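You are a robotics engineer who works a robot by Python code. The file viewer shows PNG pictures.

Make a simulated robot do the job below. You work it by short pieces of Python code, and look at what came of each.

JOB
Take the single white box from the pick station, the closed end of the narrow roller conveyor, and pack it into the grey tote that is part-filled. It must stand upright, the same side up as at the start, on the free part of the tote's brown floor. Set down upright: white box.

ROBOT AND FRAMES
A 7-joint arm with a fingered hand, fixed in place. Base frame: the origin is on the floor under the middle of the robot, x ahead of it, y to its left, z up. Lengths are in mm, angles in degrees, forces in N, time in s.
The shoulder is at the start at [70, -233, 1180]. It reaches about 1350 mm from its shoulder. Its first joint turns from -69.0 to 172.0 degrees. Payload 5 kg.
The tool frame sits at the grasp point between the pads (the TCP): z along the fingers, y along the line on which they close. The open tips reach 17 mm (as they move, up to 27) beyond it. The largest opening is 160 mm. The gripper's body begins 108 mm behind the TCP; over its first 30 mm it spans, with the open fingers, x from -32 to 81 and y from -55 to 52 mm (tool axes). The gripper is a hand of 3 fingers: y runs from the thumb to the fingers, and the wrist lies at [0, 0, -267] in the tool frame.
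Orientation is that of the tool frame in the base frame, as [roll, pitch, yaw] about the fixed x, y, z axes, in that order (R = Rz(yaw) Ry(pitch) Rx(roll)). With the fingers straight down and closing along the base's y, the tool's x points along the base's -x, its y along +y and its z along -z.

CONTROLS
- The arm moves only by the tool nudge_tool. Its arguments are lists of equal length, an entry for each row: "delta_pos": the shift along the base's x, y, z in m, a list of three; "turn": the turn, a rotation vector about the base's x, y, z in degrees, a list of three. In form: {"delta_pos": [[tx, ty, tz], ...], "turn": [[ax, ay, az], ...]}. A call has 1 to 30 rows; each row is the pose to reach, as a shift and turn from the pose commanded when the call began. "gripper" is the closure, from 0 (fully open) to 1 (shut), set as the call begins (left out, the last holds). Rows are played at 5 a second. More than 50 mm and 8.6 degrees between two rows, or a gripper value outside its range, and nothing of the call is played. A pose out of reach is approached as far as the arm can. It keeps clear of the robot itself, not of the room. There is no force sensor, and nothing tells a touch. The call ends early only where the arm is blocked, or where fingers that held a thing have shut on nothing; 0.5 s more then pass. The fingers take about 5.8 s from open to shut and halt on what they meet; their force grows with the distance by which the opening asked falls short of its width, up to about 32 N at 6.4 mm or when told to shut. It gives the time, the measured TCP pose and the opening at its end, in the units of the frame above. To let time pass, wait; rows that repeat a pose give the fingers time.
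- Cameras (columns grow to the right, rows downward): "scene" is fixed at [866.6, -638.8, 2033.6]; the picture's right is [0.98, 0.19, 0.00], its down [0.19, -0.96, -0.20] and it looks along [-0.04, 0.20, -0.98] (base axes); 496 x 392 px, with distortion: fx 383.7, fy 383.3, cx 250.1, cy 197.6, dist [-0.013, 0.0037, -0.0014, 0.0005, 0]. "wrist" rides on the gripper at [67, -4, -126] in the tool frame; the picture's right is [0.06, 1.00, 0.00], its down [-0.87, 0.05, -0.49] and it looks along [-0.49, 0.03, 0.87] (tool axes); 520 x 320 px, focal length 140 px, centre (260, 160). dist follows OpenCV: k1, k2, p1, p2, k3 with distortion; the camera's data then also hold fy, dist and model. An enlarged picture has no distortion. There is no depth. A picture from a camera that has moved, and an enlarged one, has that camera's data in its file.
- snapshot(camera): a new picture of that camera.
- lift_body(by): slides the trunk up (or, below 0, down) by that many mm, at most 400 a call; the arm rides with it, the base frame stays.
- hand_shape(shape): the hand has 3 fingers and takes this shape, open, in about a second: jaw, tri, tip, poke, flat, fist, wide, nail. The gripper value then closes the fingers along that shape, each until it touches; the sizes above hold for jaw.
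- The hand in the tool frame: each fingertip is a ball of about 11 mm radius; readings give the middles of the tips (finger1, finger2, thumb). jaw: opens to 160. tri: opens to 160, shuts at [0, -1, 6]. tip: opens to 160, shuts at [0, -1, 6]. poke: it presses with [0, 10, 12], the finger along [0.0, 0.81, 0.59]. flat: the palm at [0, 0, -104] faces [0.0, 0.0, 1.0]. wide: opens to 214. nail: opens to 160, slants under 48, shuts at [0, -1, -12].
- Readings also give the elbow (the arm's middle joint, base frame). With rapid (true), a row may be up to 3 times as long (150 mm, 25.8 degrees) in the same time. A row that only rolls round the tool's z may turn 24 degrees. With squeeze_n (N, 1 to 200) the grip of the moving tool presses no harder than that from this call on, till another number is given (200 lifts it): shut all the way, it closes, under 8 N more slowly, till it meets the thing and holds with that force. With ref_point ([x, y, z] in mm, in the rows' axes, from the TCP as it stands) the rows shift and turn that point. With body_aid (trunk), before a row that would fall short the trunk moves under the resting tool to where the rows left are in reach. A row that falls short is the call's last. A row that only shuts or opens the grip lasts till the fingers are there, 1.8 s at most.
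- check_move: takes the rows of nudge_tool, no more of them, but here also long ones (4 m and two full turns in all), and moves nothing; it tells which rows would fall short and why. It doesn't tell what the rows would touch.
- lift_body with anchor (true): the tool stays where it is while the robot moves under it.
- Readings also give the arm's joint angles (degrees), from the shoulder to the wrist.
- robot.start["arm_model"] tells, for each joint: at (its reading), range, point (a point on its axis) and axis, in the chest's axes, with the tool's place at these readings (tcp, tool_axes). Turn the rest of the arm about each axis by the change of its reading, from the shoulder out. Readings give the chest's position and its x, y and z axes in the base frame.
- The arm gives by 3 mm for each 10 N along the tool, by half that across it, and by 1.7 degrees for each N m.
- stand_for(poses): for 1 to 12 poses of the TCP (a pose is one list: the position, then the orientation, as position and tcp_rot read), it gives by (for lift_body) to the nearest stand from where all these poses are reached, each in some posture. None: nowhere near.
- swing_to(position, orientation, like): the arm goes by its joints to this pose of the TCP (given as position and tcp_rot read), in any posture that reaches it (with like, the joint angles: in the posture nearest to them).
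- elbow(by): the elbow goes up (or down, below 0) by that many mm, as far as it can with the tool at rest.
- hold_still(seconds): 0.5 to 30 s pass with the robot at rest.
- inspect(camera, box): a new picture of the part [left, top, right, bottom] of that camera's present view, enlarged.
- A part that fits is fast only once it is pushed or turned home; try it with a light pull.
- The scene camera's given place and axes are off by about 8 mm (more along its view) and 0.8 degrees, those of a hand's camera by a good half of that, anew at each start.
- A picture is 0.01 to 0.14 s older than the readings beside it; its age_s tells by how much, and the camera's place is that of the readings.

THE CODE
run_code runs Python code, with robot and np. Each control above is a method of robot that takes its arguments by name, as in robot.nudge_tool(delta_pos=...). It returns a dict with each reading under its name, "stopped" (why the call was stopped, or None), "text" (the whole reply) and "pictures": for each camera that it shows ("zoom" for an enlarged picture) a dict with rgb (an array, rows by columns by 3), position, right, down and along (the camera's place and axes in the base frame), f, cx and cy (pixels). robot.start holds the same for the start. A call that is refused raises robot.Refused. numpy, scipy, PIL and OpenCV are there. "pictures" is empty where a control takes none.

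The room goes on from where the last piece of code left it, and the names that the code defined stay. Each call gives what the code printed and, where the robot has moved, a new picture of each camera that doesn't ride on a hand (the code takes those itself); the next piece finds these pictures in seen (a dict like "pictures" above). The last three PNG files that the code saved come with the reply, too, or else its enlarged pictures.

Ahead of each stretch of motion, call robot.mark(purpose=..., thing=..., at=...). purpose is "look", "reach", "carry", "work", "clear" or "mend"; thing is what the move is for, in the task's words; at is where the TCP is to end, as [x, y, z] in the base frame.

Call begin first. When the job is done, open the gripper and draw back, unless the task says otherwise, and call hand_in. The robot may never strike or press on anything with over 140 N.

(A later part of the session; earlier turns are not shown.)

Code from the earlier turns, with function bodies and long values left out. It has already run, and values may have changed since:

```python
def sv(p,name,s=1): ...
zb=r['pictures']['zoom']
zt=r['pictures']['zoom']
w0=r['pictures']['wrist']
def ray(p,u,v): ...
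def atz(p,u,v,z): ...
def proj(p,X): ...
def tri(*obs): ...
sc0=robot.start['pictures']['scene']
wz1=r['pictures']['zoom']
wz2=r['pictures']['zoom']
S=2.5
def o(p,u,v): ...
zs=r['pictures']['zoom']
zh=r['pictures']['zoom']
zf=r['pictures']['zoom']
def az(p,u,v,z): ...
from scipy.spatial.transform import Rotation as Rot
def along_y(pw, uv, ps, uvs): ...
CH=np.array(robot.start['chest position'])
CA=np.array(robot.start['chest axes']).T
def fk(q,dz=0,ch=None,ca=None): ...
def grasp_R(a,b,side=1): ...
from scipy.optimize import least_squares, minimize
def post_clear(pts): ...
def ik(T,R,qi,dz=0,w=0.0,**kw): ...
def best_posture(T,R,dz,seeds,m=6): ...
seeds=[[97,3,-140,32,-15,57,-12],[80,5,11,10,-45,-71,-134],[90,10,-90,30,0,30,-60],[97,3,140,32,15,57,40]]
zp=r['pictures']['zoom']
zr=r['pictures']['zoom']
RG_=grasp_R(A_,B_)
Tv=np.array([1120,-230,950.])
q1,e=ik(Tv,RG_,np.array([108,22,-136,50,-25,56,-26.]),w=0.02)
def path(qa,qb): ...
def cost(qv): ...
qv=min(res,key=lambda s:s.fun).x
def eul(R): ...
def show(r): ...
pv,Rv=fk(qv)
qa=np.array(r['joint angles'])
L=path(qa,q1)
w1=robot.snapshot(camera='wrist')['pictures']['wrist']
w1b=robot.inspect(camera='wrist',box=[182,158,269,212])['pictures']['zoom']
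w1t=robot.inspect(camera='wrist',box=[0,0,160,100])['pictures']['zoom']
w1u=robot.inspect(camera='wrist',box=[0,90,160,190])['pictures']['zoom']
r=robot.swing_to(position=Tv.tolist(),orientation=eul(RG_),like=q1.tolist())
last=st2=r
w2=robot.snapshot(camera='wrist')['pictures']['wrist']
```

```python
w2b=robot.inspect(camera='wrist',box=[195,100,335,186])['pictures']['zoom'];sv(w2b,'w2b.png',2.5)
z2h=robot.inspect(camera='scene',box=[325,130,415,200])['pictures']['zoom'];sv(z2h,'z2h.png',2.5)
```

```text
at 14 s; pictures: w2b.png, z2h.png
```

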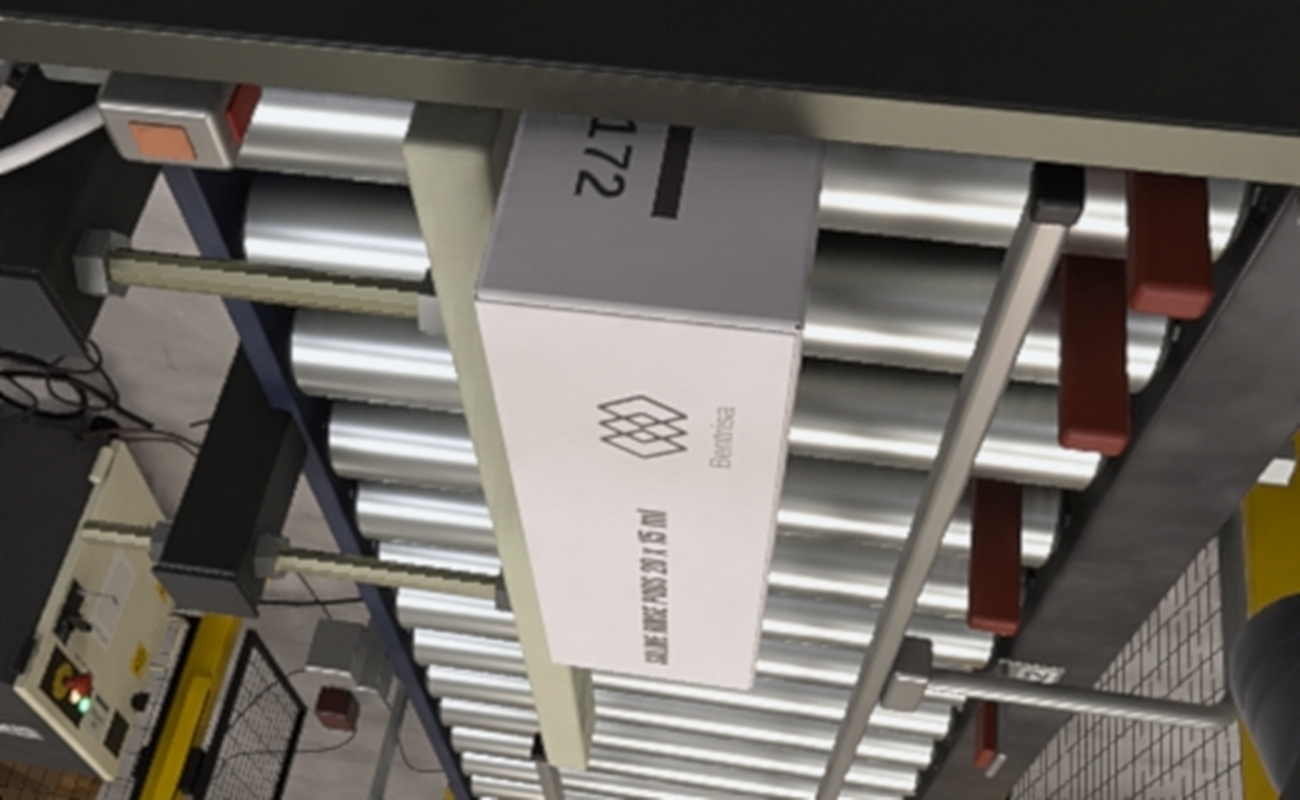

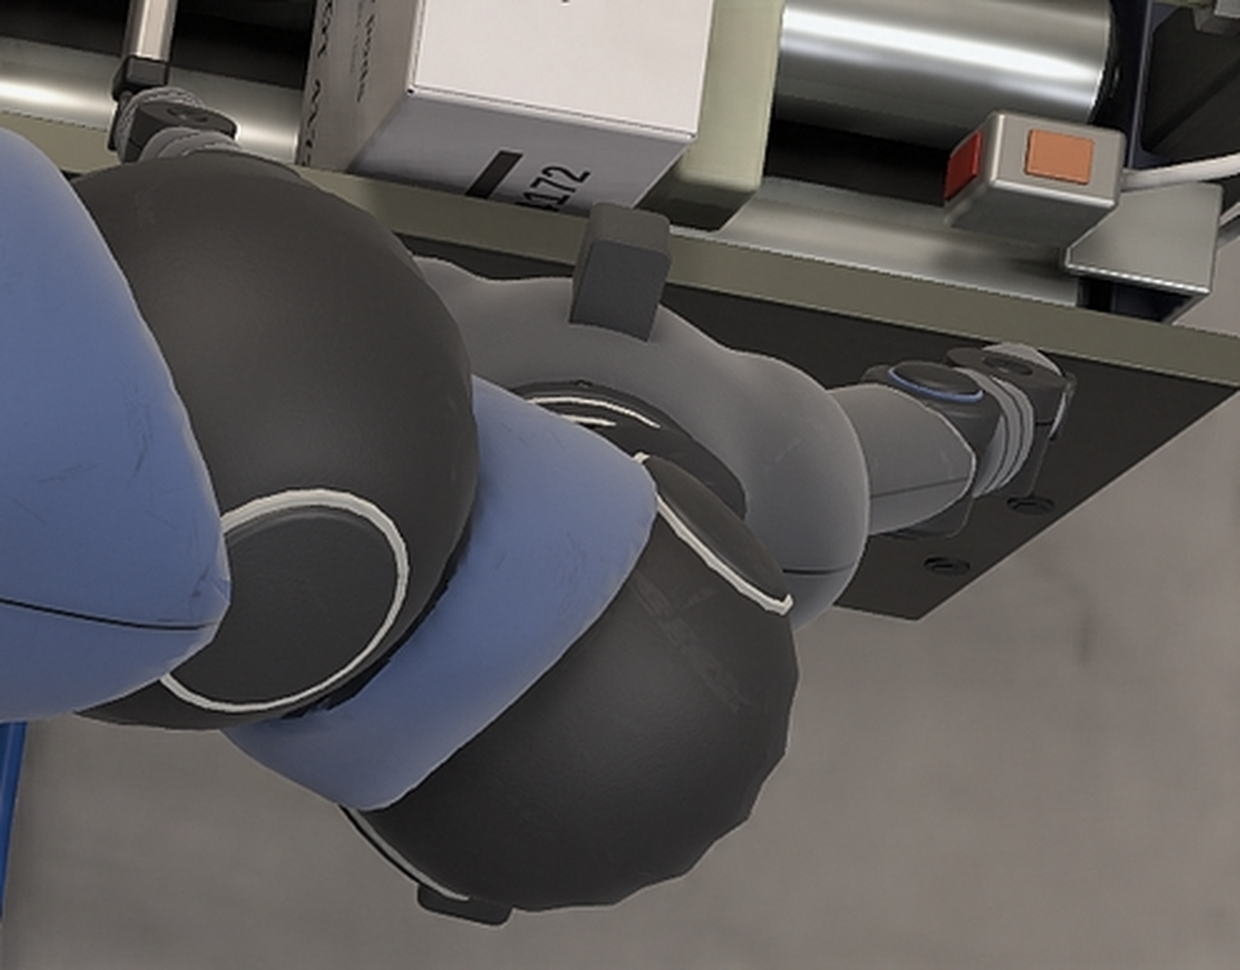

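```python
OBS={
'NL':[(zb,473,757),(w1b,483,520),(w2b,802,329)],
'NR':[(zb,711,794),(w1b,364,568),(w2b,476,296)],
'FR':[(zb,789,176),(w1b,760,629),(w2b,552,663)],
'FL':[(zb,560,137),(w1b,876,588),(w2b,753,688)],
'logo':[(zb,605,640),(w1b,520,563),(w2b,643,427)],
'FLbot':[(zb,447,330),(w1b,862,308)],
'orange':[(zr,573,615),(w2b,163,141)],
'red1':[(zb,128,585),(w1b,812,281),(w2b,1170,300)],
'red2':[(zb,162,380),(w1b,938,324),(w2b,1094,440)],
'red3':[(zs,467,333),(w1b,1148,393),(w2b,993,627)],
'railnearR':[(zr,250,648),(w2b,404,143)],
'railfarL':[(zs,793,84),(w1b,1108,594),(w2b,586,768)],
'B1':[(zs,311,668),(w1b,897,85)],
'B2':[(zs,407,136),(wz2,685,282),(w2b,1030,671)],
'plateL':[(zs,291,710),(w1b,815,236)],
'plateR':[(zr,778,865),(w1b,101,529)],
'rim0':[(zt,232,146),(wz1,578,272)],
'ml3':[(zf,152,469),(wz1,382,339)],
'stud':[(zt,925,12),(wz1,933,457),(w1u,1200,292)],
'tag':[(zt,313,47),(wz1,792,35)],
'rim1':[(zf,1080,255),(w1u,345,580)],
'bolt1':[(zp,597,489),(wz2,992,204)],
'bolt2':[(zp,607,524),(wz2,772,42),(w1,820,398)],
'ball':[(zp,464,532),(w0,963,177),(w1,888,121)],
'ball2':[(zp,285,799),(w0,840,103)],
'foot1':[(zp,782,865),(w0,785,313),(w1,687,104)],
}
SCP=np.array(sc0['position'])
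def is_scene(p): return np.linalg.norm(np.array(p['position'])-SCP)<1
def corr(p,c):
    e=c[:6] if is_scene(p) else c[6:12]
    M=np.c_[p['right'],p['down'],p['along']]
    M2=M@Rot.from_rotvec(np.radians(e[3:])).as_matrix()
    q=dict(p);q.update(position=np.array(p['position'])+M@e[:3],right=M2[:,0],down=M2[:,1],along=M2[:,2]);return q
def TR(st): return np.array(st['position']),Rot.from_euler('xyz',st['tcp_rot'],degrees=True).as_matrix()
def tipw(st,i): T,R=TR(st);return T+R@np.array(st['fingertips'][i])
KNOWN=[(tipw(robot.start,2),zh,648,823,8),(tipw(robot.start,1),zh,803,394,8),(tipw(st2,2),z2h,1025,388,14)]
def bundle(OBS,KNOWN,extra=None):
    names=list(OBS);X0=np.array([tri(*[o(*t) for t in OBS[n]])[0] for n in names])
    def f(x):
        c=x[:12];X=dict(zip(names,x[12:].reshape(-1,3)));r=[c/np.array([6,6,10,.6,.6,.6,3,3,4,.35,.35,.35])];cache={}
        def C(p):
            if id(p) not in cache: cache[id(p)]=corr(p,c)
            return cache[id(p)]
        for n in names:
            for p,u,v in OBS[n]:
                sg=np.hypot(2.0,0 if is_scene(p) else p['f']*S*0.0012)
                r.append((proj(C(p),X[n])*S-[u,v])/sg)
        for Xk,p,u,v,sg in KNOWN: r.append((proj(C(p),Xk)*S-[u,v])/sg)
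        r.append([(X['foot1'][2]-15)/8]+[(X[k][2]-X['logo'][2])/0.7 for k in ('NL','NR','FL','FR')]+[(X['rim0'][2]-X['rim1'][2])/1.5,(X['plateL'][2]-X['plateR'][2])/1,(X['B1'][2]-X['B2'][2])/1,(X['railnearR'][2]-X['railfarL'][2])/1.5])
        if extra: r.append(extra(X))
        return np.concatenate(r)
    s=least_squares(f,np.r_[np.zeros(12),X0.ravel()],loss='soft_l1')
    return s.x[:12],dict(zip(names,s.x[12:].reshape(-1,3))),s
CAL,X,s=bundle(OBS,KNOWN)
print(np.array2string(CAL,precision=2),np.sqrt(np.mean(s.fun**2)),np.abs(s.fun).max())
for n in X: print(n,X[n],[(proj(corr(p,CAL),X[n])*S-[u,v]).round(0).tolist() for p,u,v in OBS[n]])
for Xk,p,u,v,sg in KNOWN: print(proj(corr(p,CAL),Xk)*S,(u,v),proj(p,Xk)*S)
for i in range(3): print(proj(corr(w2,CAL),tipw(st2,i))*S,proj(w2,tipw(st2,i))*S)
```

```text
[-2.74 -1.09 16.46 -0.48 -0.31  0.14 -1.06 -1.27 -2.3   0.55  0.45  0.01] 0.45639614617869056 1.6464142201912915
NL [1101.2 -149.1  853.7] [[-0.0, 0.0], [1.0, 1.0], [-0.0, 0.0]]
NR [1168.  -147.4  853.6] [[-0.0, 1.0], [2.0, 0.0], [-1.0, 1.0]]
FR [1165.9   43.   854.1] [[1.0, -0.0], [0.0, -0.0], [2.0, -1.0]]
FL [1099.4   42.8  853.5] [[-1.0, 0.0], [0.0, 2.0], [-1.0, 1.0]]
logo [1133.3 -107.4  853.8] [[2.0, 0.0], [1.0, -2.0], [2.0, -1.0]]
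FLbot [1098.3   41.7  731.2] [[0.0, 0.0], [0.0, 0.0]]
orange [1275.3 -105.8  781.5] [[-0.0, -0.0], [-0.0, -0.0]]
red1 [1007.   -84.1  780.7] [[0.0, -0.0], [1.0, 1.0], [0.0, -1.0]]
red2 [1006.9  -16.9  780.9] [[0.0, -0.0], [-0.0, -0.0], [1.0, -0.0]]
red3 [1007.   118.5  781.4] [[0.0, -1.0], [-1.0, 2.0], [1.0, -2.0]]
railnearR [1198.2 -136.5  803.4] [[-1.0, -0.0], [-3.0, 0.0]]
railfarL [1178.   310.4  803.6] [[0.0, -0.0], [0.0, 1.0], [0.0, -1.0]]
B1 [952.4 -94.2 725.9] [[1.0, 0.0], [1.0, -1.0]]
B2 [953.2 285.2 725.6] [[0.0, -0.0], [-1.0, -0.0], [0.0, 4.0]]
plateL [ 939.  -154.1  804.9] [[-0.0, -2.0], [-2.0, -2.0]]
plateR [1318.7 -164.8  804.6] [[-0.0, -0.0], [-2.0, 1.0]]
rim0 [ 637.1 -642.4  867.6] [[0.0, -1.0], [-1.0, -0.0]]
ml3 [ 812.9 -761.2  775.8] [[0.0, -0.0], [-0.0, -0.0]]
stud [ 962.8 -502.9  734.6] [[-0.0, 1.0], [-1.0, -1.0], [1.0, 2.0]]
tag [ 645.2 -585.4  753.9] [[-0.0, 1.0], [1.0, 0.0]]
rim1 [1066.5 -642.2  867.7] [[0.0, -1.0], [-1.0, -1.0]]
bolt1 [ 560.6 -150.7  933.8] [[-0.0, -0.0], [-0.0, 0.0]]
bolt2 [ 558.7 -151.3  885.8] [[-0.0, 0.0], [0.0, -0.0], [-1.0, 0.0]]
ball [236.  106.4 201.1] [[0.0, -0.0], [0.0, 0.0], [0.0, -0.0]]
ball2 [ 130.5 -197.3  198.9] [[0.0, 1.0], [1.0, -0.0]]
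foot1 [ 594.3 -123.4   13.2] [[-0.0, 1.0], [1.0, -0.0], [1.0, 1.0]]
[636.9 824.4] (648, 823) [628.4 836.7]
[793.8 398.6] (803, 394) [785.8 416.5]
[1010.3  395.6] (1025, 388) [934.6 448.8]
[868.1 372. ] [873.  364.9]
[845.4 432.4] [849.3 426.8]
[431.7 382.9] [429.3 376.2]
at 14 s; pictures: none, as the robot has not moved
```

```python
def azc(p,u,v,z): return atz(corr(p,CAL),u/S,v/S,z)
for n,(u,v) in dict(c3far=(338,126),c3near=(216,757),b4=(217,772),b45=(438,820),b5=(660,861)).items(): print(n,azc(zf,u,v,775))
print('floor edge',along_y(corr(w1t,CAL),(440,659),corr(zf,CAL),(948,245)),'box edge',along_y(corr(w1t,CAL),(300,423),corr(zf,CAL),(320,220)))
for u,v in [(636,788),(948,240),(958,241),(832,960),(843,960)]: print('floor',azc(zf,u,v,652))
for u,v in [(1063,270),(1079,270),(958,960),(976,960),(340,123),(1040,254)]: print('rim',azc(zf,u,v,866))
def post_clear(pts):
    best=1e9
    for i in range(1,7):
        s=np.linspace(0,1,40)[:,None];P=pts[i]*(1-s)+pts[i+1]*s
        dx=np.maximum(0,np.maximum(515-P[:,0],P[:,0]-585));dy=np.maximum(0,-152-P[:,1])
        best=min(best,np.hypot(dx,dy).min())
    return best
def sync(st):
    global CH,CA
    CH=np.array(st['chest position']);CA=np.array(st['chest axes']).T
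    p,R=fk(np.array(st['joint angles']));return np.array(st['position'])-p[-1]
off=sync(st2);print('model off',off)
qn=np.array(st2['joint angles'])
for a,b in [(0,36),(3,36),(5,33),(5,36),(7,33),(7,36),(10,34)]:
    T=np.array([1134,-57,829.])-off;R=grasp_R(a,b)
    q,e=ik(T,R,qn,w=0.02)
    print(a,b,best_posture(T,R,0,seeds[:1],m=3),'nearest',round(post_clear(fk(q)[0])),q,round(e,1))
```

```text
c3far [ 849.1 -648.8  775. ]
c3near [ 849.1 -840.   775. ]
b4 [ 850.2 -844.1  775. ]
b45 [ 918.6 -844.7  775. ]
b5 [ 986.6 -843.3  775. ]
floor edge (array([1060.2, -702.1,  650.2]), array([1060.2, -649.2,  650.2])) box edge (array([ 849.2, -689.3,  774.2]), array([ 849.2, -678.1,  774.2]))
floor [ 986.9 -842.9  652. ]
floor [1059.7 -647.6  652. ]
floor [1063.1 -647.3  652. ]
floor [1060.  -883.3  652. ]
floor [1063.5 -882.6  652. ]
rim [1062.7 -647.5  866. ]
rim [1067.2 -646.7  866. ]
rim [1063.5 -837.7  866. ]
rim [1068.4 -836.7  866. ]
rim [ 850.5 -646.9  866. ]
rim [1055.5 -644.4  866. ]
model off [ 1.5 -6.1 -3.6]
0 36 [(115, array([  94.4,    6.8, -144. ,   28.5,   -0.9,   68.8,   -3.9]), array([ 636.3, -275.2, 1187.6]))] nearest 103 [  93.2    5.5 -136.8   24.8  -21.4   69.6  -22.2] 0.0
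3 36 [(131, array([  96.8,    9. , -142. ,   35.4,   -5.3,   62. ,   -7.8]), array([ 633.4, -295. , 1211.8]))] nearest 125 [  95.1    8.5 -132.9   32.   -24.6   61.8  -24.9] 0.0
5 33 [(132, array([  98.4,    9.2, -140.1,   38.7,  -14. ,   57.4,  -14.2]), array([ 632. , -295.8, 1228.6]))] nearest 129 [  96.9    9.1 -133.2   36.1  -26.5   56.7  -25.3] 0.0
5 36 [(141, array([  97.5,   10.5, -137.9,   38.6,  -12.6,   57.7,  -14.2]), array([ 631.3, -307.3, 1219.9]))] nearest 138 [  96.    10.4 -130.9   36.2  -25.3   57.1  -25.3] 0.0
7 33 [(142, array([  98.5,   10.7, -134.9,   41. ,  -21.3,   52.9,  -20.6]), array([ 630.2, -308.6, 1230.8]))] nearest 141 [  97.6   10.8 -131.5   39.9  -26.6   52.3  -25.3] 0.0
7 36 [(151, array([  97.5,   12. , -133. ,   41.1,  -19.5,   53.3,  -20.1]), array([ 629.1, -320.3, 1222.5]))] nearest 150 [  96.7   12.1 -129.4   39.9  -25.3   52.8  -25.3] 0.0
10 34 [(161, array([  97.2,   13.7, -125.7,   43.9,  -30.1,   45.6,  -28.7]), array([ 626.8, -333.5, 1223.2]))] nearest 161 [  98.2   13.5 -129.1   44.9  -25.6   46.4  -24.7] 0.0
at 14 s; pictures: none, as the robot has not moved
```

```python
def rows_to(st,T,R,n):
    Tc,Rc=TR(st);rv=Rot.from_matrix(R@Rc.T).as_rotvec(degrees=True)
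    s=np.arange(1,n+1)/n; s=0.5*s+0.5*(3*s**2-2*s**3)
    return dict(delta_pos=[((np.array(T)-Tc)*k/1000).tolist() for k in s],turn=[(rv*k).tolist() for k in s])
def clear_now(st):
    off=sync(st);return round(post_clear(fk(np.array(st['joint angles']))[0])),off
RGR=Rot.from_euler('z',0.6,degrees=True).as_matrix()@grasp_R(4,34)
TG=np.array([1133,-60,833.])
print(robot.check_move(**rows_to(last,TG,RGR,8))['text'])
Tpre=np.array([1129,-135,895.])
r=robot.nudge_tool(**rows_to(last,Tpre,RGR,9),gripper=0.36);show(r);last=st3=r
print(clear_now(r))
w3=robot.snapshot(camera='wrist')['pictures']['wrist'];sv(w3,'w3.png',2.5)
for n in ('NL','NR','FR','FL'): print(n,proj(corr(w3,CAL),X[n])*S)
```

```text
every row is in reach
fingertips at the last pose, as now bent (base frame): [[1043.0, -67.0, 813.0], [1043.0, -42.0, 830.0], [1224.0, -60.0, 834.0]]
{'stopped': None, 'clock': 16.4, 'position': [1128.0, -134.6, 896.4], 'tcp_rot': [-175.5, 33.8, -89.0], 'grip_width': 101.3, 'fingertips': [[15.1, 60.6, 6.5], [-15.0, 61.5, 6.0], [0.2, -63.4, 5.4]], 'joint angles': [101.7, 14.1, -135.0, 38.6, -27.9, 62.0, -28.6], 'elbow': [615.3, -343.4, 1264.8], 'chest position': [7.9, -3.0, 1177.1]}
(166, array([ 0.6, -6.1, -2.8]))
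NL [722.8 301. ]
NR [570.  288.7]
FR [607.4 442.5]
FL [679.5 449.4]
at 16 s; pictures: scene, w3.png
```

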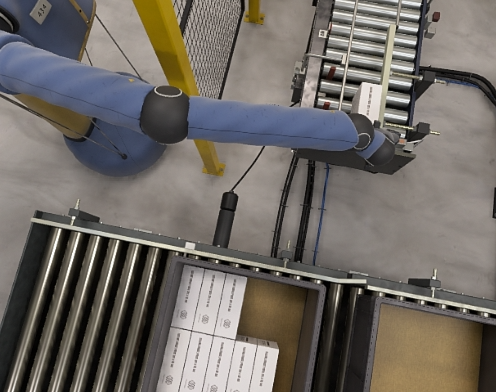

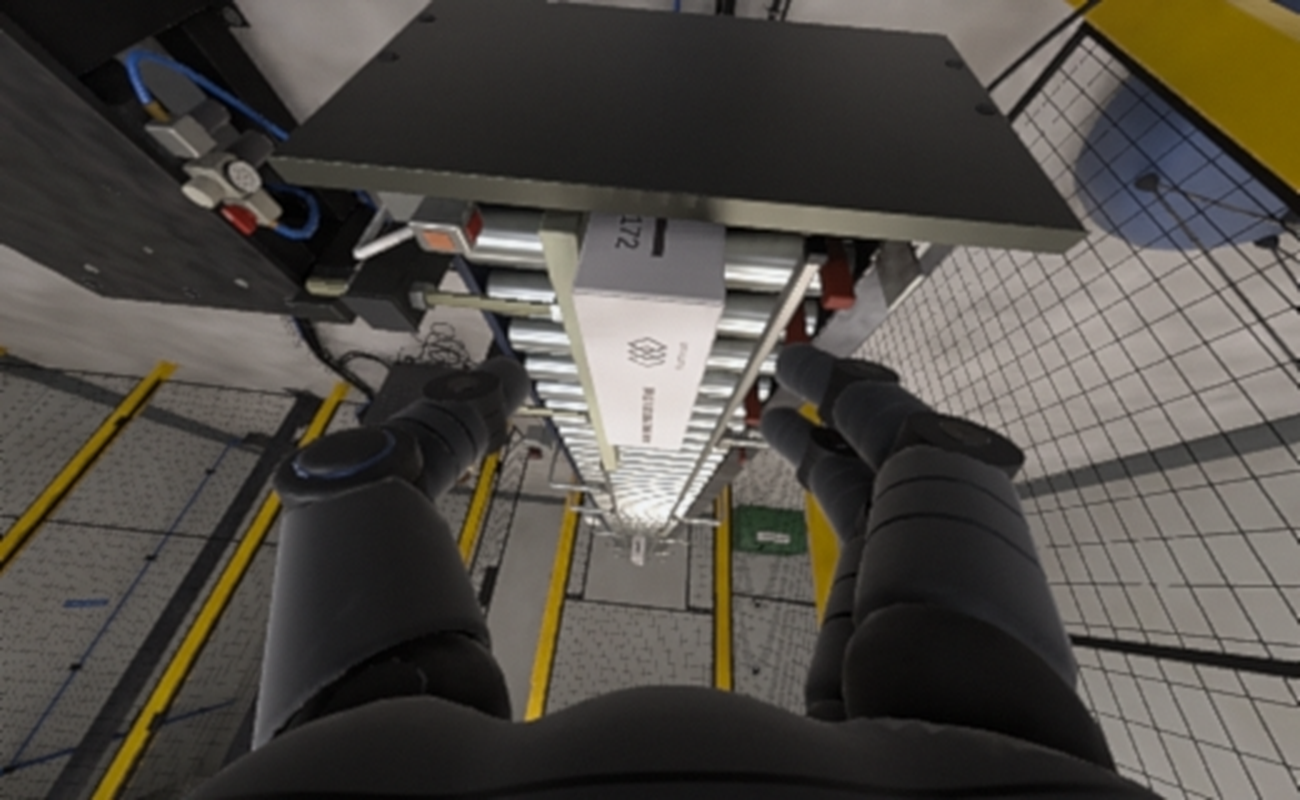

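```python
def toolpt(st,p,u,v,xt):
    T,R=TR(st);o_,d_=ray(corr(p,CAL),u/S,v/S);o_=R.T@(o_-T);d_=R.T@d_;return o_+d_*(xt-o_[0])/d_[0]
print('thumb knuckle',toolpt(st3,w3,342,455,13),'outer',toolpt(st3,w3,273,480,10),'distal',toolpt(st3,w3,462,385,11),toolpt(st3,w3,424,392,11))
print('finger knuckle',toolpt(st3,w3,963,435,28),'outer',toolpt(st3,w3,1024,458,28),'distal',toolpt(st3,w3,865,370,26))
TG=np.array([1132.4,-56,830.])
qg,e=ik(TG-sync(last),RGR,np.array(last['joint angles']),w=0.02);print(qg,post_clear(fk(qg)[0]))
r=robot.nudge_tool(**rows_to(dict(position=Tpre,tcp_rot=eul(RGR)),TG,RGR,8));show(r);last=st4=r
print(clear_now(r))
w4=robot.snapshot(camera='wrist')['pictures']['wrist'];sv(w4,'w4.png',2.5)
for n in ('NL','NR','FR','FL'): print(n,proj(corr(w4,CAL),X[n])*S)
for i in range(3): print(tipw(r,i))
```

```text
thumb knuckle [ 13.  -73.8 -61. ] outer [ 10.  -85.3 -67. ] distal [ 11.  -65.6 -19. ] [ 11.  -75.  -25.3]
finger knuckle [ 28.   69.4 -61.3] outer [ 28.   76.3 -69.2] distal [ 26.   70.  -20.4]
[  96.1    8.6 -133.2   33.9  -26.5   59.5  -26.2] 123.78316587287485
{'stopped': None, 'clock': 18.5, 'position': [1132.4, -58.8, 830.5], 'tcp_rot': [-175.8, 33.9, -89.1], 'grip_width': 101.3, 'fingertips': [[15.1, 60.6, 6.5], [-15.0, 61.5, 6.0], [0.2, -63.4, 5.4]], 'joint angles': [96.4, 9.0, -133.2, 34.8, -26.7, 58.8, -26.7], 'elbow': [628.6, -293.4, 1215.2], 'chest position': [8.0, -2.5, 1177.1]}
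(126, array([ 1.6, -5.7, -1.6]))
NL [865.3 275.3]
NR [433.2 242.8]
FR [590. 498.]
FL [693.7 507.8]
[1072.5  -66.2  813. ]
[1071.2  -41.5  830.2]
[1196.   -57.6  829.8]
at 18 s; pictures: scene, w4.png
```

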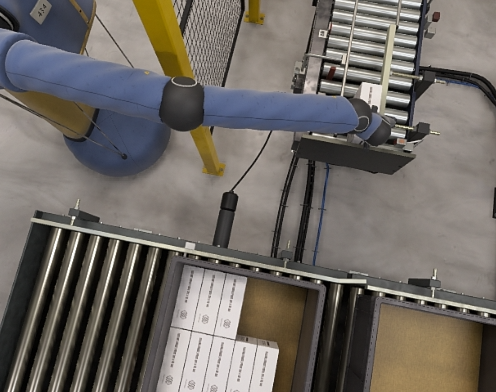

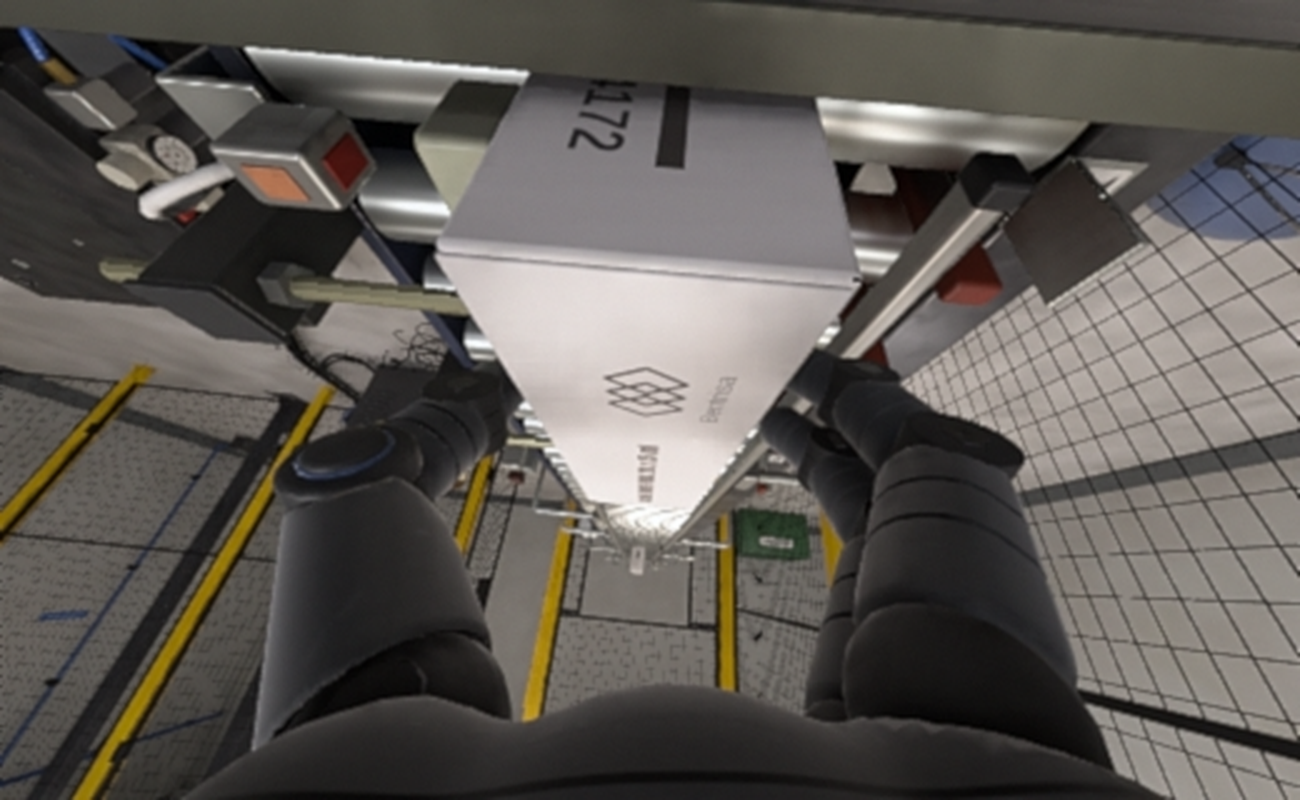

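```python
r=robot.nudge_tool(delta_pos=[[0,0,0]],turn=[[0,0,0]],gripper=1.0);show(r);last=st5=r
w5=robot.snapshot(camera='wrist')['pictures']['wrist'];sv(w5,'w5.png',2.5)
for i in range(3): print(tipw(r,i))
print(r['text'])
```

```text
{'stopped': None, 'clock': 20.9, 'position': [1132.3, -58.5, 830.1], 'tcp_rot': [-175.9, 33.9, -89.1], 'grip_width': 61.0, 'fingertips': [[15.4, 40.4, 5.9], [-14.8, 39.8, 6.4], [0.5, -42.8, 3.7]], 'joint angles': [96.4, 8.9, -133.2, 34.7, -26.7, 58.9, -26.7], 'elbow': [631.0, -294.3, 1215.4], 'chest position': [8.1, -2.6, 1177.1]}
[1092.6  -67.   814.2]
[1092.8  -41.7  830.7]
[1175.3  -57.9  829.3]
clock: 20.9
position: [1132.3, -58.5, 830.1]
tcp_rot: [-175.9, 33.9, -89.1]
grip_width: 61.0
shape: jaw
fingertips: [[15.4, 40.4, 5.9], [-14.8, 39.8, 6.4], [0.5, -42.8, 3.7]]
joint angles: [96.4, 8.9, -133.2, 34.7, -26.7, 58.9, -26.7]
elbow: [631.0, -294.3, 1215.4]
joints allow a turn about the tool's z of: [220.0, -170.0]
trunk travel left (down, up): [-569.0, 371.0]
chest position: [8.1, -2.6, 1177.1]
chest axes: [[1.0, 0.0, -0.0065], [0.0, 1.0, 0.0026], [0.0065, -0.0026, 1.0]]
at 21 s; pictures: scene, w5.png
```

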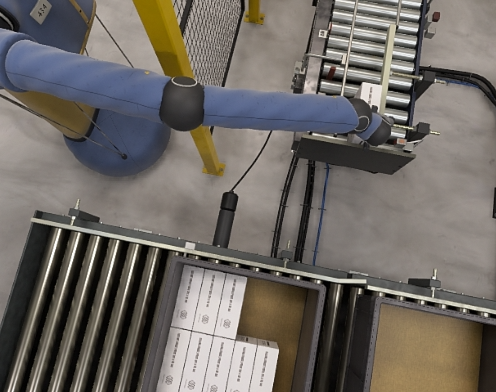

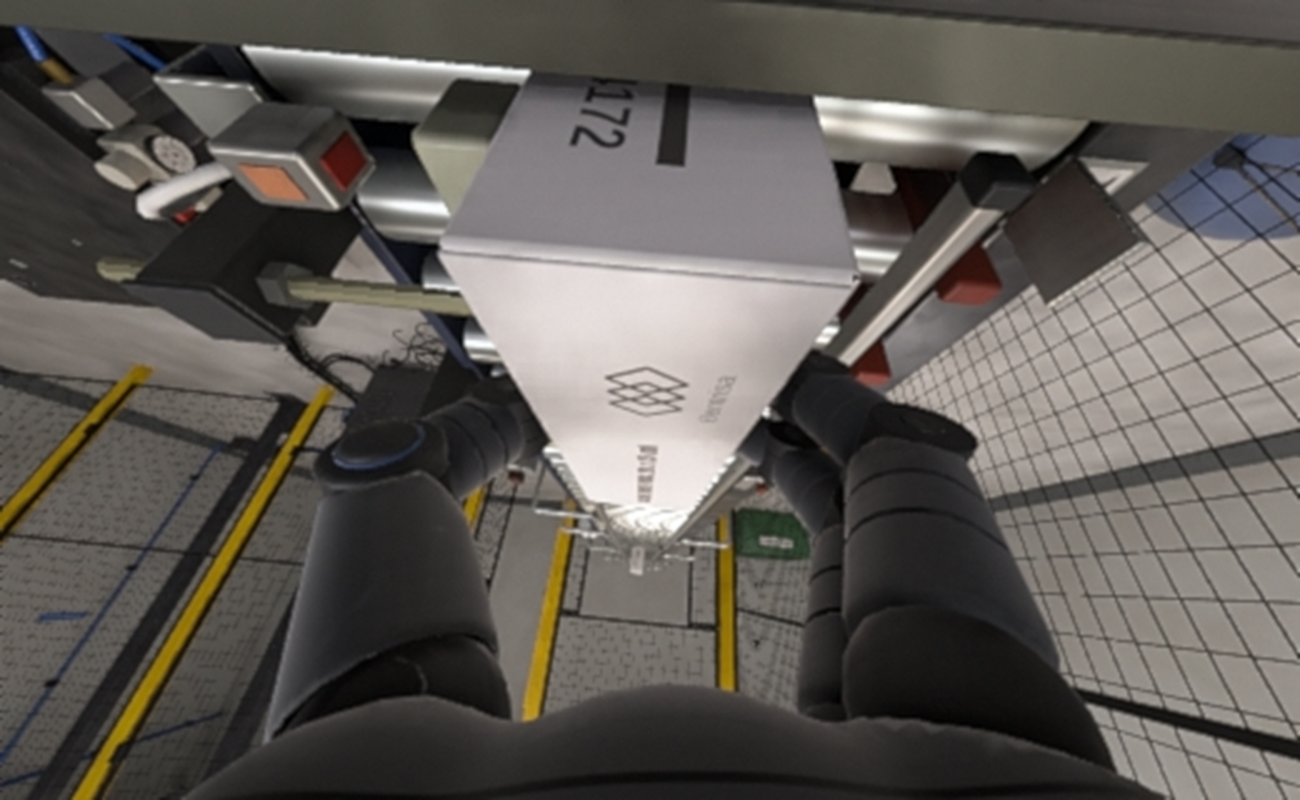

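```python
BOXZ=[140,20,380,215]
w5b=robot.inspect(camera='wrist',box=BOXZ)['pictures']['zoom']
robot.mark(purpose='carry',thing='white box',at=[950,-750,751])
zs_=[6,16,30,48,68,88,105,118]
rows=dict(delta_pos=[[-0.004*min(1,z/60),0.002*min(1,z/20),z/1000] for z in zs_],turn=[[0,0,0]]*len(zs_))
c=robot.check_move(**rows)['text'];print(c)
if c.startswith('every'):
    r=robot.nudge_tool(**rows);show(r);last=st6=r;print(clear_now(r))
    w6b=robot.inspect(camera='wrist',box=BOXZ)['pictures']['zoom'];sv(w5b,'w5b.png',2.5);sv(w6b,'w6b.png',2.5)
```

```text
every row is in reach
fingertips at the last pose, as now bent (base frame): [[1088.0, -62.0, 932.0], [1088.0, -37.0, 948.0], [1171.0, -53.0, 947.0]]
{'stopped': None, 'clock': 23.0, 'position': [1129.4, -55.1, 949.7], 'tcp_rot': [-175.8, 33.9, -89.1], 'grip_width': 60.7, 'fingertips': [[15.4, 40.4, 5.9], [-14.8, 39.8, 6.4], [0.5, -42.8, 3.7]], 'joint angles': [104.1, 9.6, -133.3, 38.0, -30.5, 61.9, -25.4], 'elbow': [617.3, -299.0, 1293.3], 'chest position': [8.1, -2.6, 1177.1]}
(132, array([ 1.1, -6.1,  0.5]))
at 23 s; pictures: scene, w5b.png, w6b.png
```

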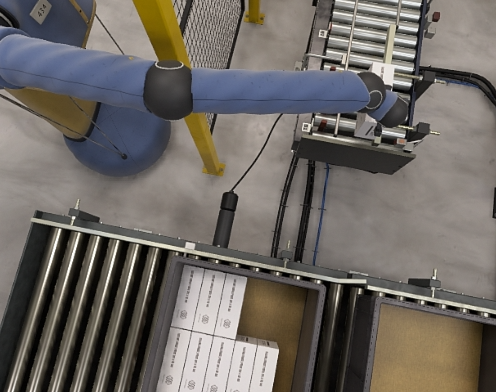

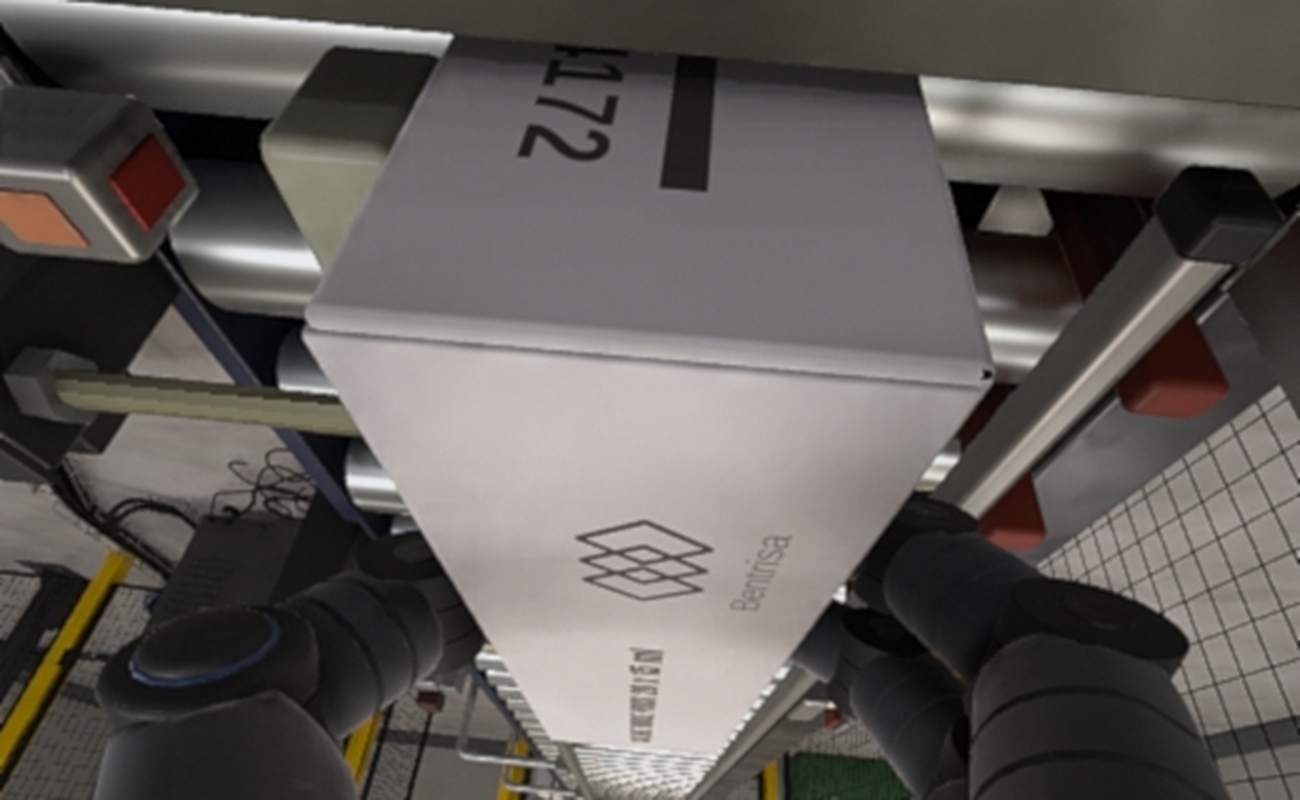

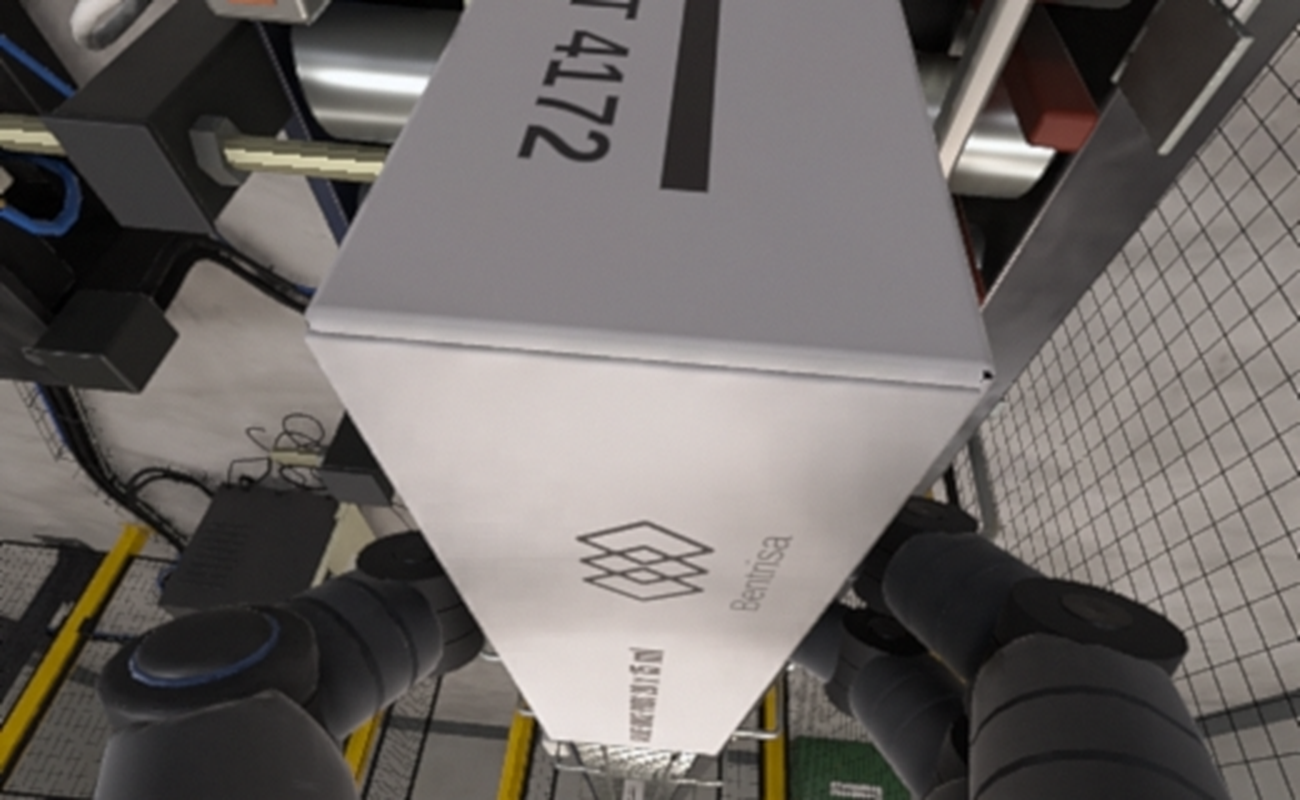

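```python
T5,R5=TR(st5)
BC=np.array([1133.8,-52.6,853.7]);BR=Rot.from_euler('z',0.7,degrees=True).as_matrix()
bc_t=R5.T@(BC-T5);bR_t=R5.T@BR
def box_corners(st):
    T,R=TR(st);return np.array([T+R@(bc_t+bR_t@np.array([sx*33.4,sy*95.6,z])) for z in (0,-122.5) for sx,sy in ((-1,-1),(1,-1),(1,1),(-1,1))])
def tool_for(top,yaw):
    R=Rot.from_euler('z',yaw,degrees=True).as_matrix()@bR_t.T;return np.array(top)-R@bc_t,R
TH,RH=tool_for([956,-748,1016],-89.9);print(TH,eul(RH))
rows=rows_to(last,TH,RH,24)
dp=np.array(rows['delta_pos']);k=dp[:,1]/dp[-1,1];dp[:,2]+=0.03*np.sin(np.pi*k);rows['delta_pos']=dp.tolist()
q=np.array(last['joint angles']);off=sync(last);Tc,Rc=TR(last)
for d,t in list(zip(dp,rows['turn']))[1::2]:
    R=Rot.from_rotvec(t,degrees=True).as_matrix()@Rc;q,e=ik(Tc+d*1000-off,R,q,w=0.02)
    bcs=box_corners(dict(position=Tc+d*1000,tcp_rot=eul(R)))
    print(Tc+d*1000,q,round(post_clear(fk(q)[0])),bcs.min(0))
c=robot.check_move(**rows)['text'];print(c)
if c.startswith('every'):
    r=robot.nudge_tool(**rows);show(r);last=st7=r
    w7=robot.snapshot(camera='wrist')['pictures']['wrist'];sv(w7,'w7.png',2.5)
    z7=robot.inspect(camera='scene',box=[225,270,345,365])['pictures']['zoom'];sv(z7,'z7.png',2.5)
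    for P in box_corners(r): print(P,proj(corr(z7,CAL),P)*S,proj(corr(w7,CAL),P)*S)
```

```text
[ 950.1 -746.4  992.4] [-175.9, 33.900000000000006, -179.70000000000002]
[1120.2  -90.7  956.7] [ 106.2   14.9 -130.8   45.4  -32.1   56.1  -23.5] 171 [1082.1 -182.7  857.8]
[1107.8 -138.3  965.9] [ 108.6   21.  -128.8   53.3  -33.7   49.5  -20.2] 217 [1060.5 -232.8  867. ]
[1093.  -195.5  976.2] [ 111.1   27.5 -127.5   60.6  -35.2   42.9  -16.1] 263 [1035.3 -291.7  877.3]
[1076.3 -259.9  986.4] [ 113.5   33.9 -127.    66.9  -36.9   36.6  -11.6] 306 [1008.1 -355.9  887.5]
[1058.3 -329.2  995.1] [ 116.    39.9 -127.1   71.9  -38.8   30.9   -6.9] 343 [ 980.5 -422.6  896.1]
[1039.8 -400.8 1001. ] [ 118.3   45.5 -127.7   75.6  -40.9   25.6   -2.4] 373 [ 954.1 -489.2  902.1]
[1021.2 -472.4 1003.9] [ 120.4   50.3 -128.5   77.9  -43.1   20.8    1.8] 396 [ 929.9 -553.4  905. ]
[1003.2 -541.6 1003.8] [ 122.2   54.4 -129.4   79.   -45.3   16.5    5.6] 412 [ 908.8 -613.4  904.9]
[ 986.5 -606.  1001.6] [ 123.5   57.6 -130.3   78.9  -47.2   12.9    9. ] 424 [ 891.3 -667.7  902.7]
[ 971.7 -663.2  998.3] [ 124.4   60.1 -131.1   78.1  -48.8   10.    11.8] 429 [ 877.5 -714.7  899.4]
[ 959.3 -710.8  995. ] [ 125.    61.8 -131.7   76.8  -50.     7.8   14.2] 432 [ 867.3 -753.1  896.1]
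[ 950.1 -746.4  992.4] [ 125.2   62.8 -132.1   75.5  -50.8    6.3   15.9] 434 [ 860.3 -781.6  893.5]
every row is in reach
fingertips at the last pose, as now bent (base frame): [[941.0, -706.0, 974.0], [966.0, -706.0, 991.0], [949.0, -788.0, 989.0]]
{'stopped': None, 'clock': 28.3, 'position': [948.6, -748.5, 989.8], 'tcp_rot': [-175.6, 33.8, -179.7], 'grip_width': 60.7, 'fingertips': [[15.4, 40.4, 5.9], [-14.8, 39.8, 6.4], [0.5, -42.8, 3.7]], 'joint angles': [121.3, 63.9, -124.6, 75.3, -54.8, 3.3, 13.7], 'elbow': [316.5, -727.0, 1303.6], 'chest position': [5.0, -7.6, 1179.0]}
[ 859.  -716.5 1013.4] [210.4 363.1] [854.8 268.6]
[ 858.9 -783.3 1013.7] [157.3 638.9] [425.8 233. ]
[1050.1 -783.5 1013.4] [924.5 798.2] [588. 496.]
[1050.2 -716.7 1013.1] [967.7 518. ] [692.  506.1]
[ 858.7 -717.   890.9] [218.  329.2] [785.1  -9.2]
[ 858.7 -783.8  891.2] [170.8 573.9] [574.  -23.4]
[1049.9 -784.   890.9] [852.  714.8] [614.2 341.9]
[1049.9 -717.2  890.6] [891.3 466.7] [697.3 349.2]
at 28 s; pictures: scene, w7.png, z7.png
```

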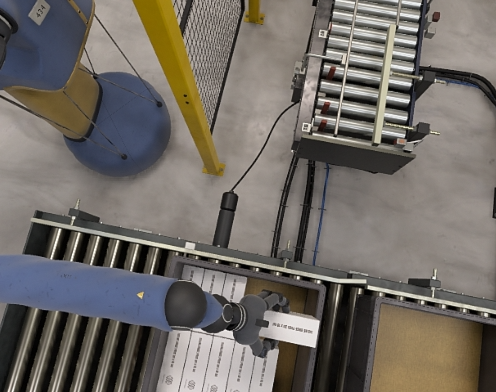

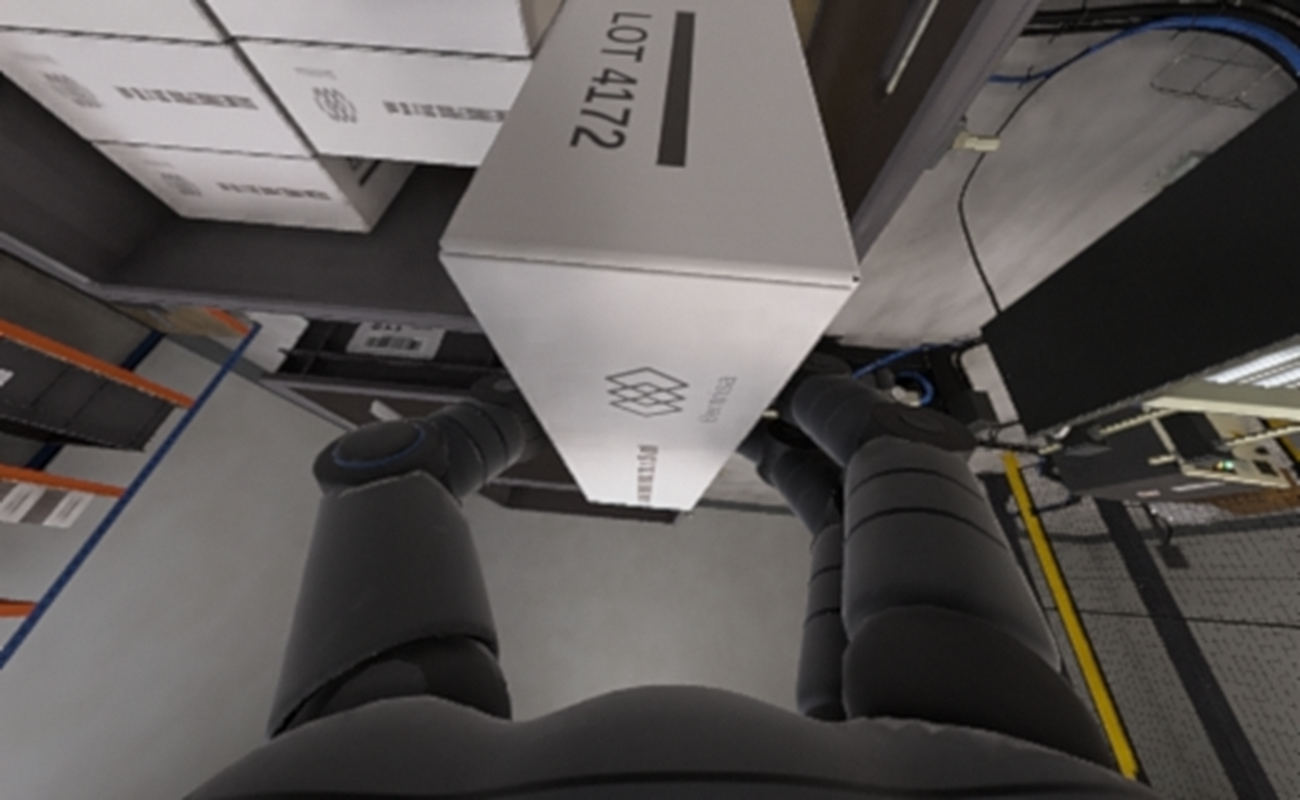

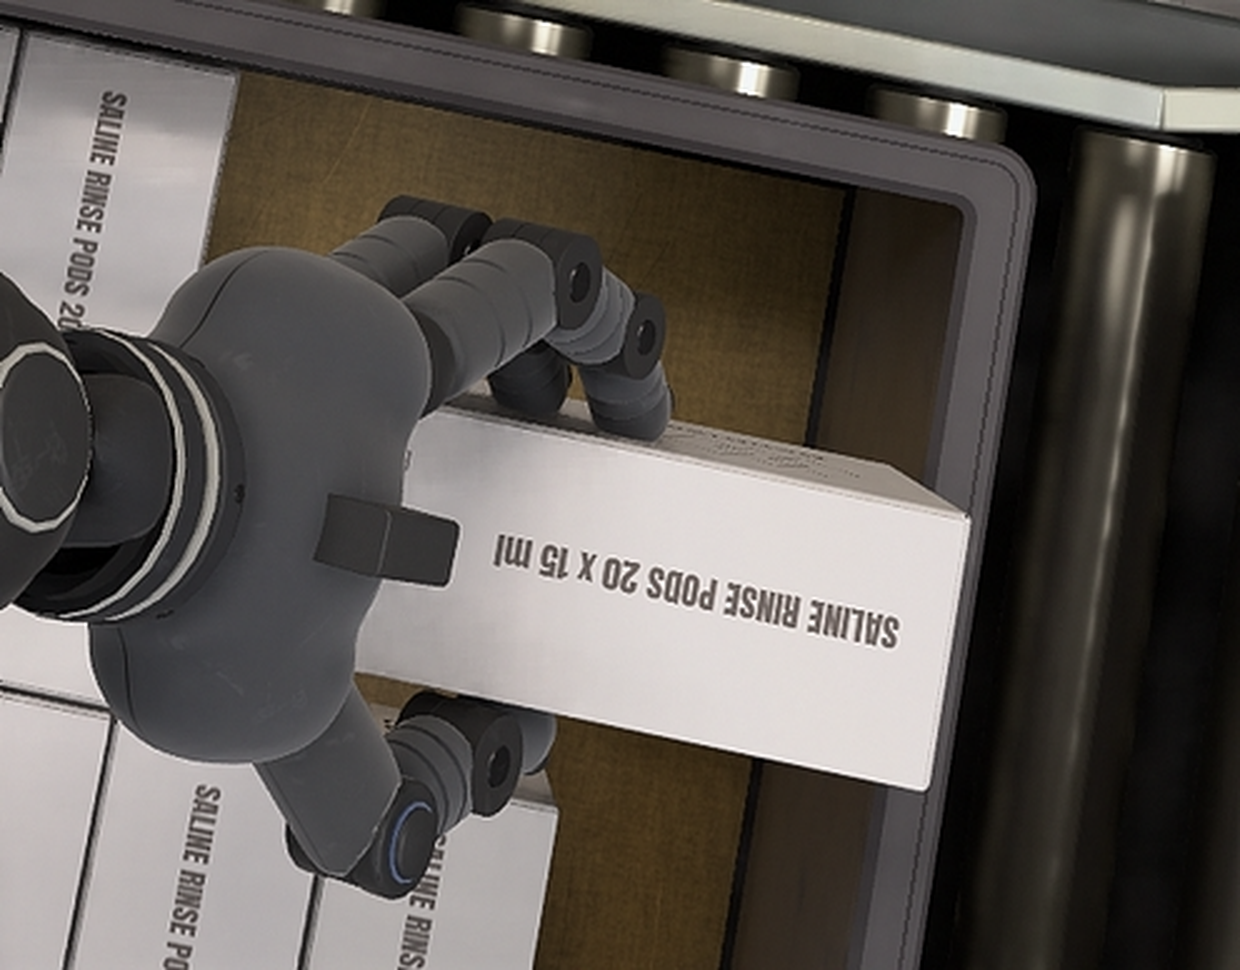

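```python
print(azc(z7,970,516,1013.3),azc(z7,928,792,1013.3),azc(z7,889,464,891))
n=15;s=np.arange(1,n+1)/n;s=0.35*s+0.65*(3*s**2-2*s**3)
rows=dict(delta_pos=[[0.001*min(1,4*k),0.001*min(1,4*k),-0.228*k] for k in s],turn=[[0,0,0]]*n)
c=robot.check_move(**rows)['text'];print(c)
if c.startswith('every'):
    r=robot.nudge_tool(**rows);show(r);last=st8=r
    w8=robot.snapshot(camera='wrist')['pictures']['wrist'];sv(w8,'w8.png',2.5)
    z8=robot.inspect(camera='scene',box=[225,270,345,365])['pictures']['zoom'];sv(z8,'z8.png',2.5)
    for P in box_corners(r): print(P,proj(corr(z8,CAL),P)*S,proj(corr(w8,CAL),P)*S)
    for P in [(849.1,-700,774.5),(849.1,-748,774.5),(849.1,-800,774.5),(918.6,-844,774.5),(986.6,-843.3,774.5)]: print(P,proj(corr(w8,CAL),P)*S)
```

```text
[1050.6 -716.1 1013.3] [1050.7 -781.9 1013.3] [1049.2 -716.6  891. ]
every row is in reach
fingertips at the last pose, as now bent (base frame): [[942.0, -705.0, 746.0], [967.0, -705.0, 763.0], [950.0, -787.0, 761.0]]
{'stopped': None, 'clock': 31.8, 'position': [949.0, -745.9, 761.4], 'tcp_rot': [-175.6, 33.8, -179.7], 'grip_width': 60.7, 'fingertips': [[15.4, 40.4, 5.9], [-14.8, 39.8, 6.4], [0.5, -42.8, 3.7]], 'joint angles': [102.1, 63.8, -124.3, 74.3, -36.6, -1.0, 14.9], 'elbow': [343.7, -724.2, 1213.5], 'chest position': [4.8, -7.7, 1174.1]}
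[ 859.4 -713.9  785. ] [228.1 294.1] [855.8 285.7]
[ 859.3 -780.7  785.3] [185.2 516.7] [418.1 249.5]
[1050.5 -780.9  785. ] [805.8 644.7] [587.2 501.4]
[1050.6 -714.1  784.7] [842.2 419.2] [691.7 511.5]
[ 859.1 -714.4  662.5] [232.7 272.3] [784.6  -3.6]
[ 859.1 -781.2  662.8] [193.9 474.2] [571.5 -17.6]
[1050.3 -781.4  662.5] [756.9 590. ] [613.6 345.6]
[1050.3 -714.6  662.2] [790.4 385.8] [697.  352.9]
(849.1, -700, 774.5) [985.3 181.8]
(849.1, -748, 774.5) [636.3 154.9]
(849.1, -800, 774.5) [276.1 127.1]
(918.6, -844, 774.5) [343.1 365.2]
(986.6, -843.3, 774.5) [448.3 440.8]
at 32 s; pictures: scene, w8.png, z8.png
```

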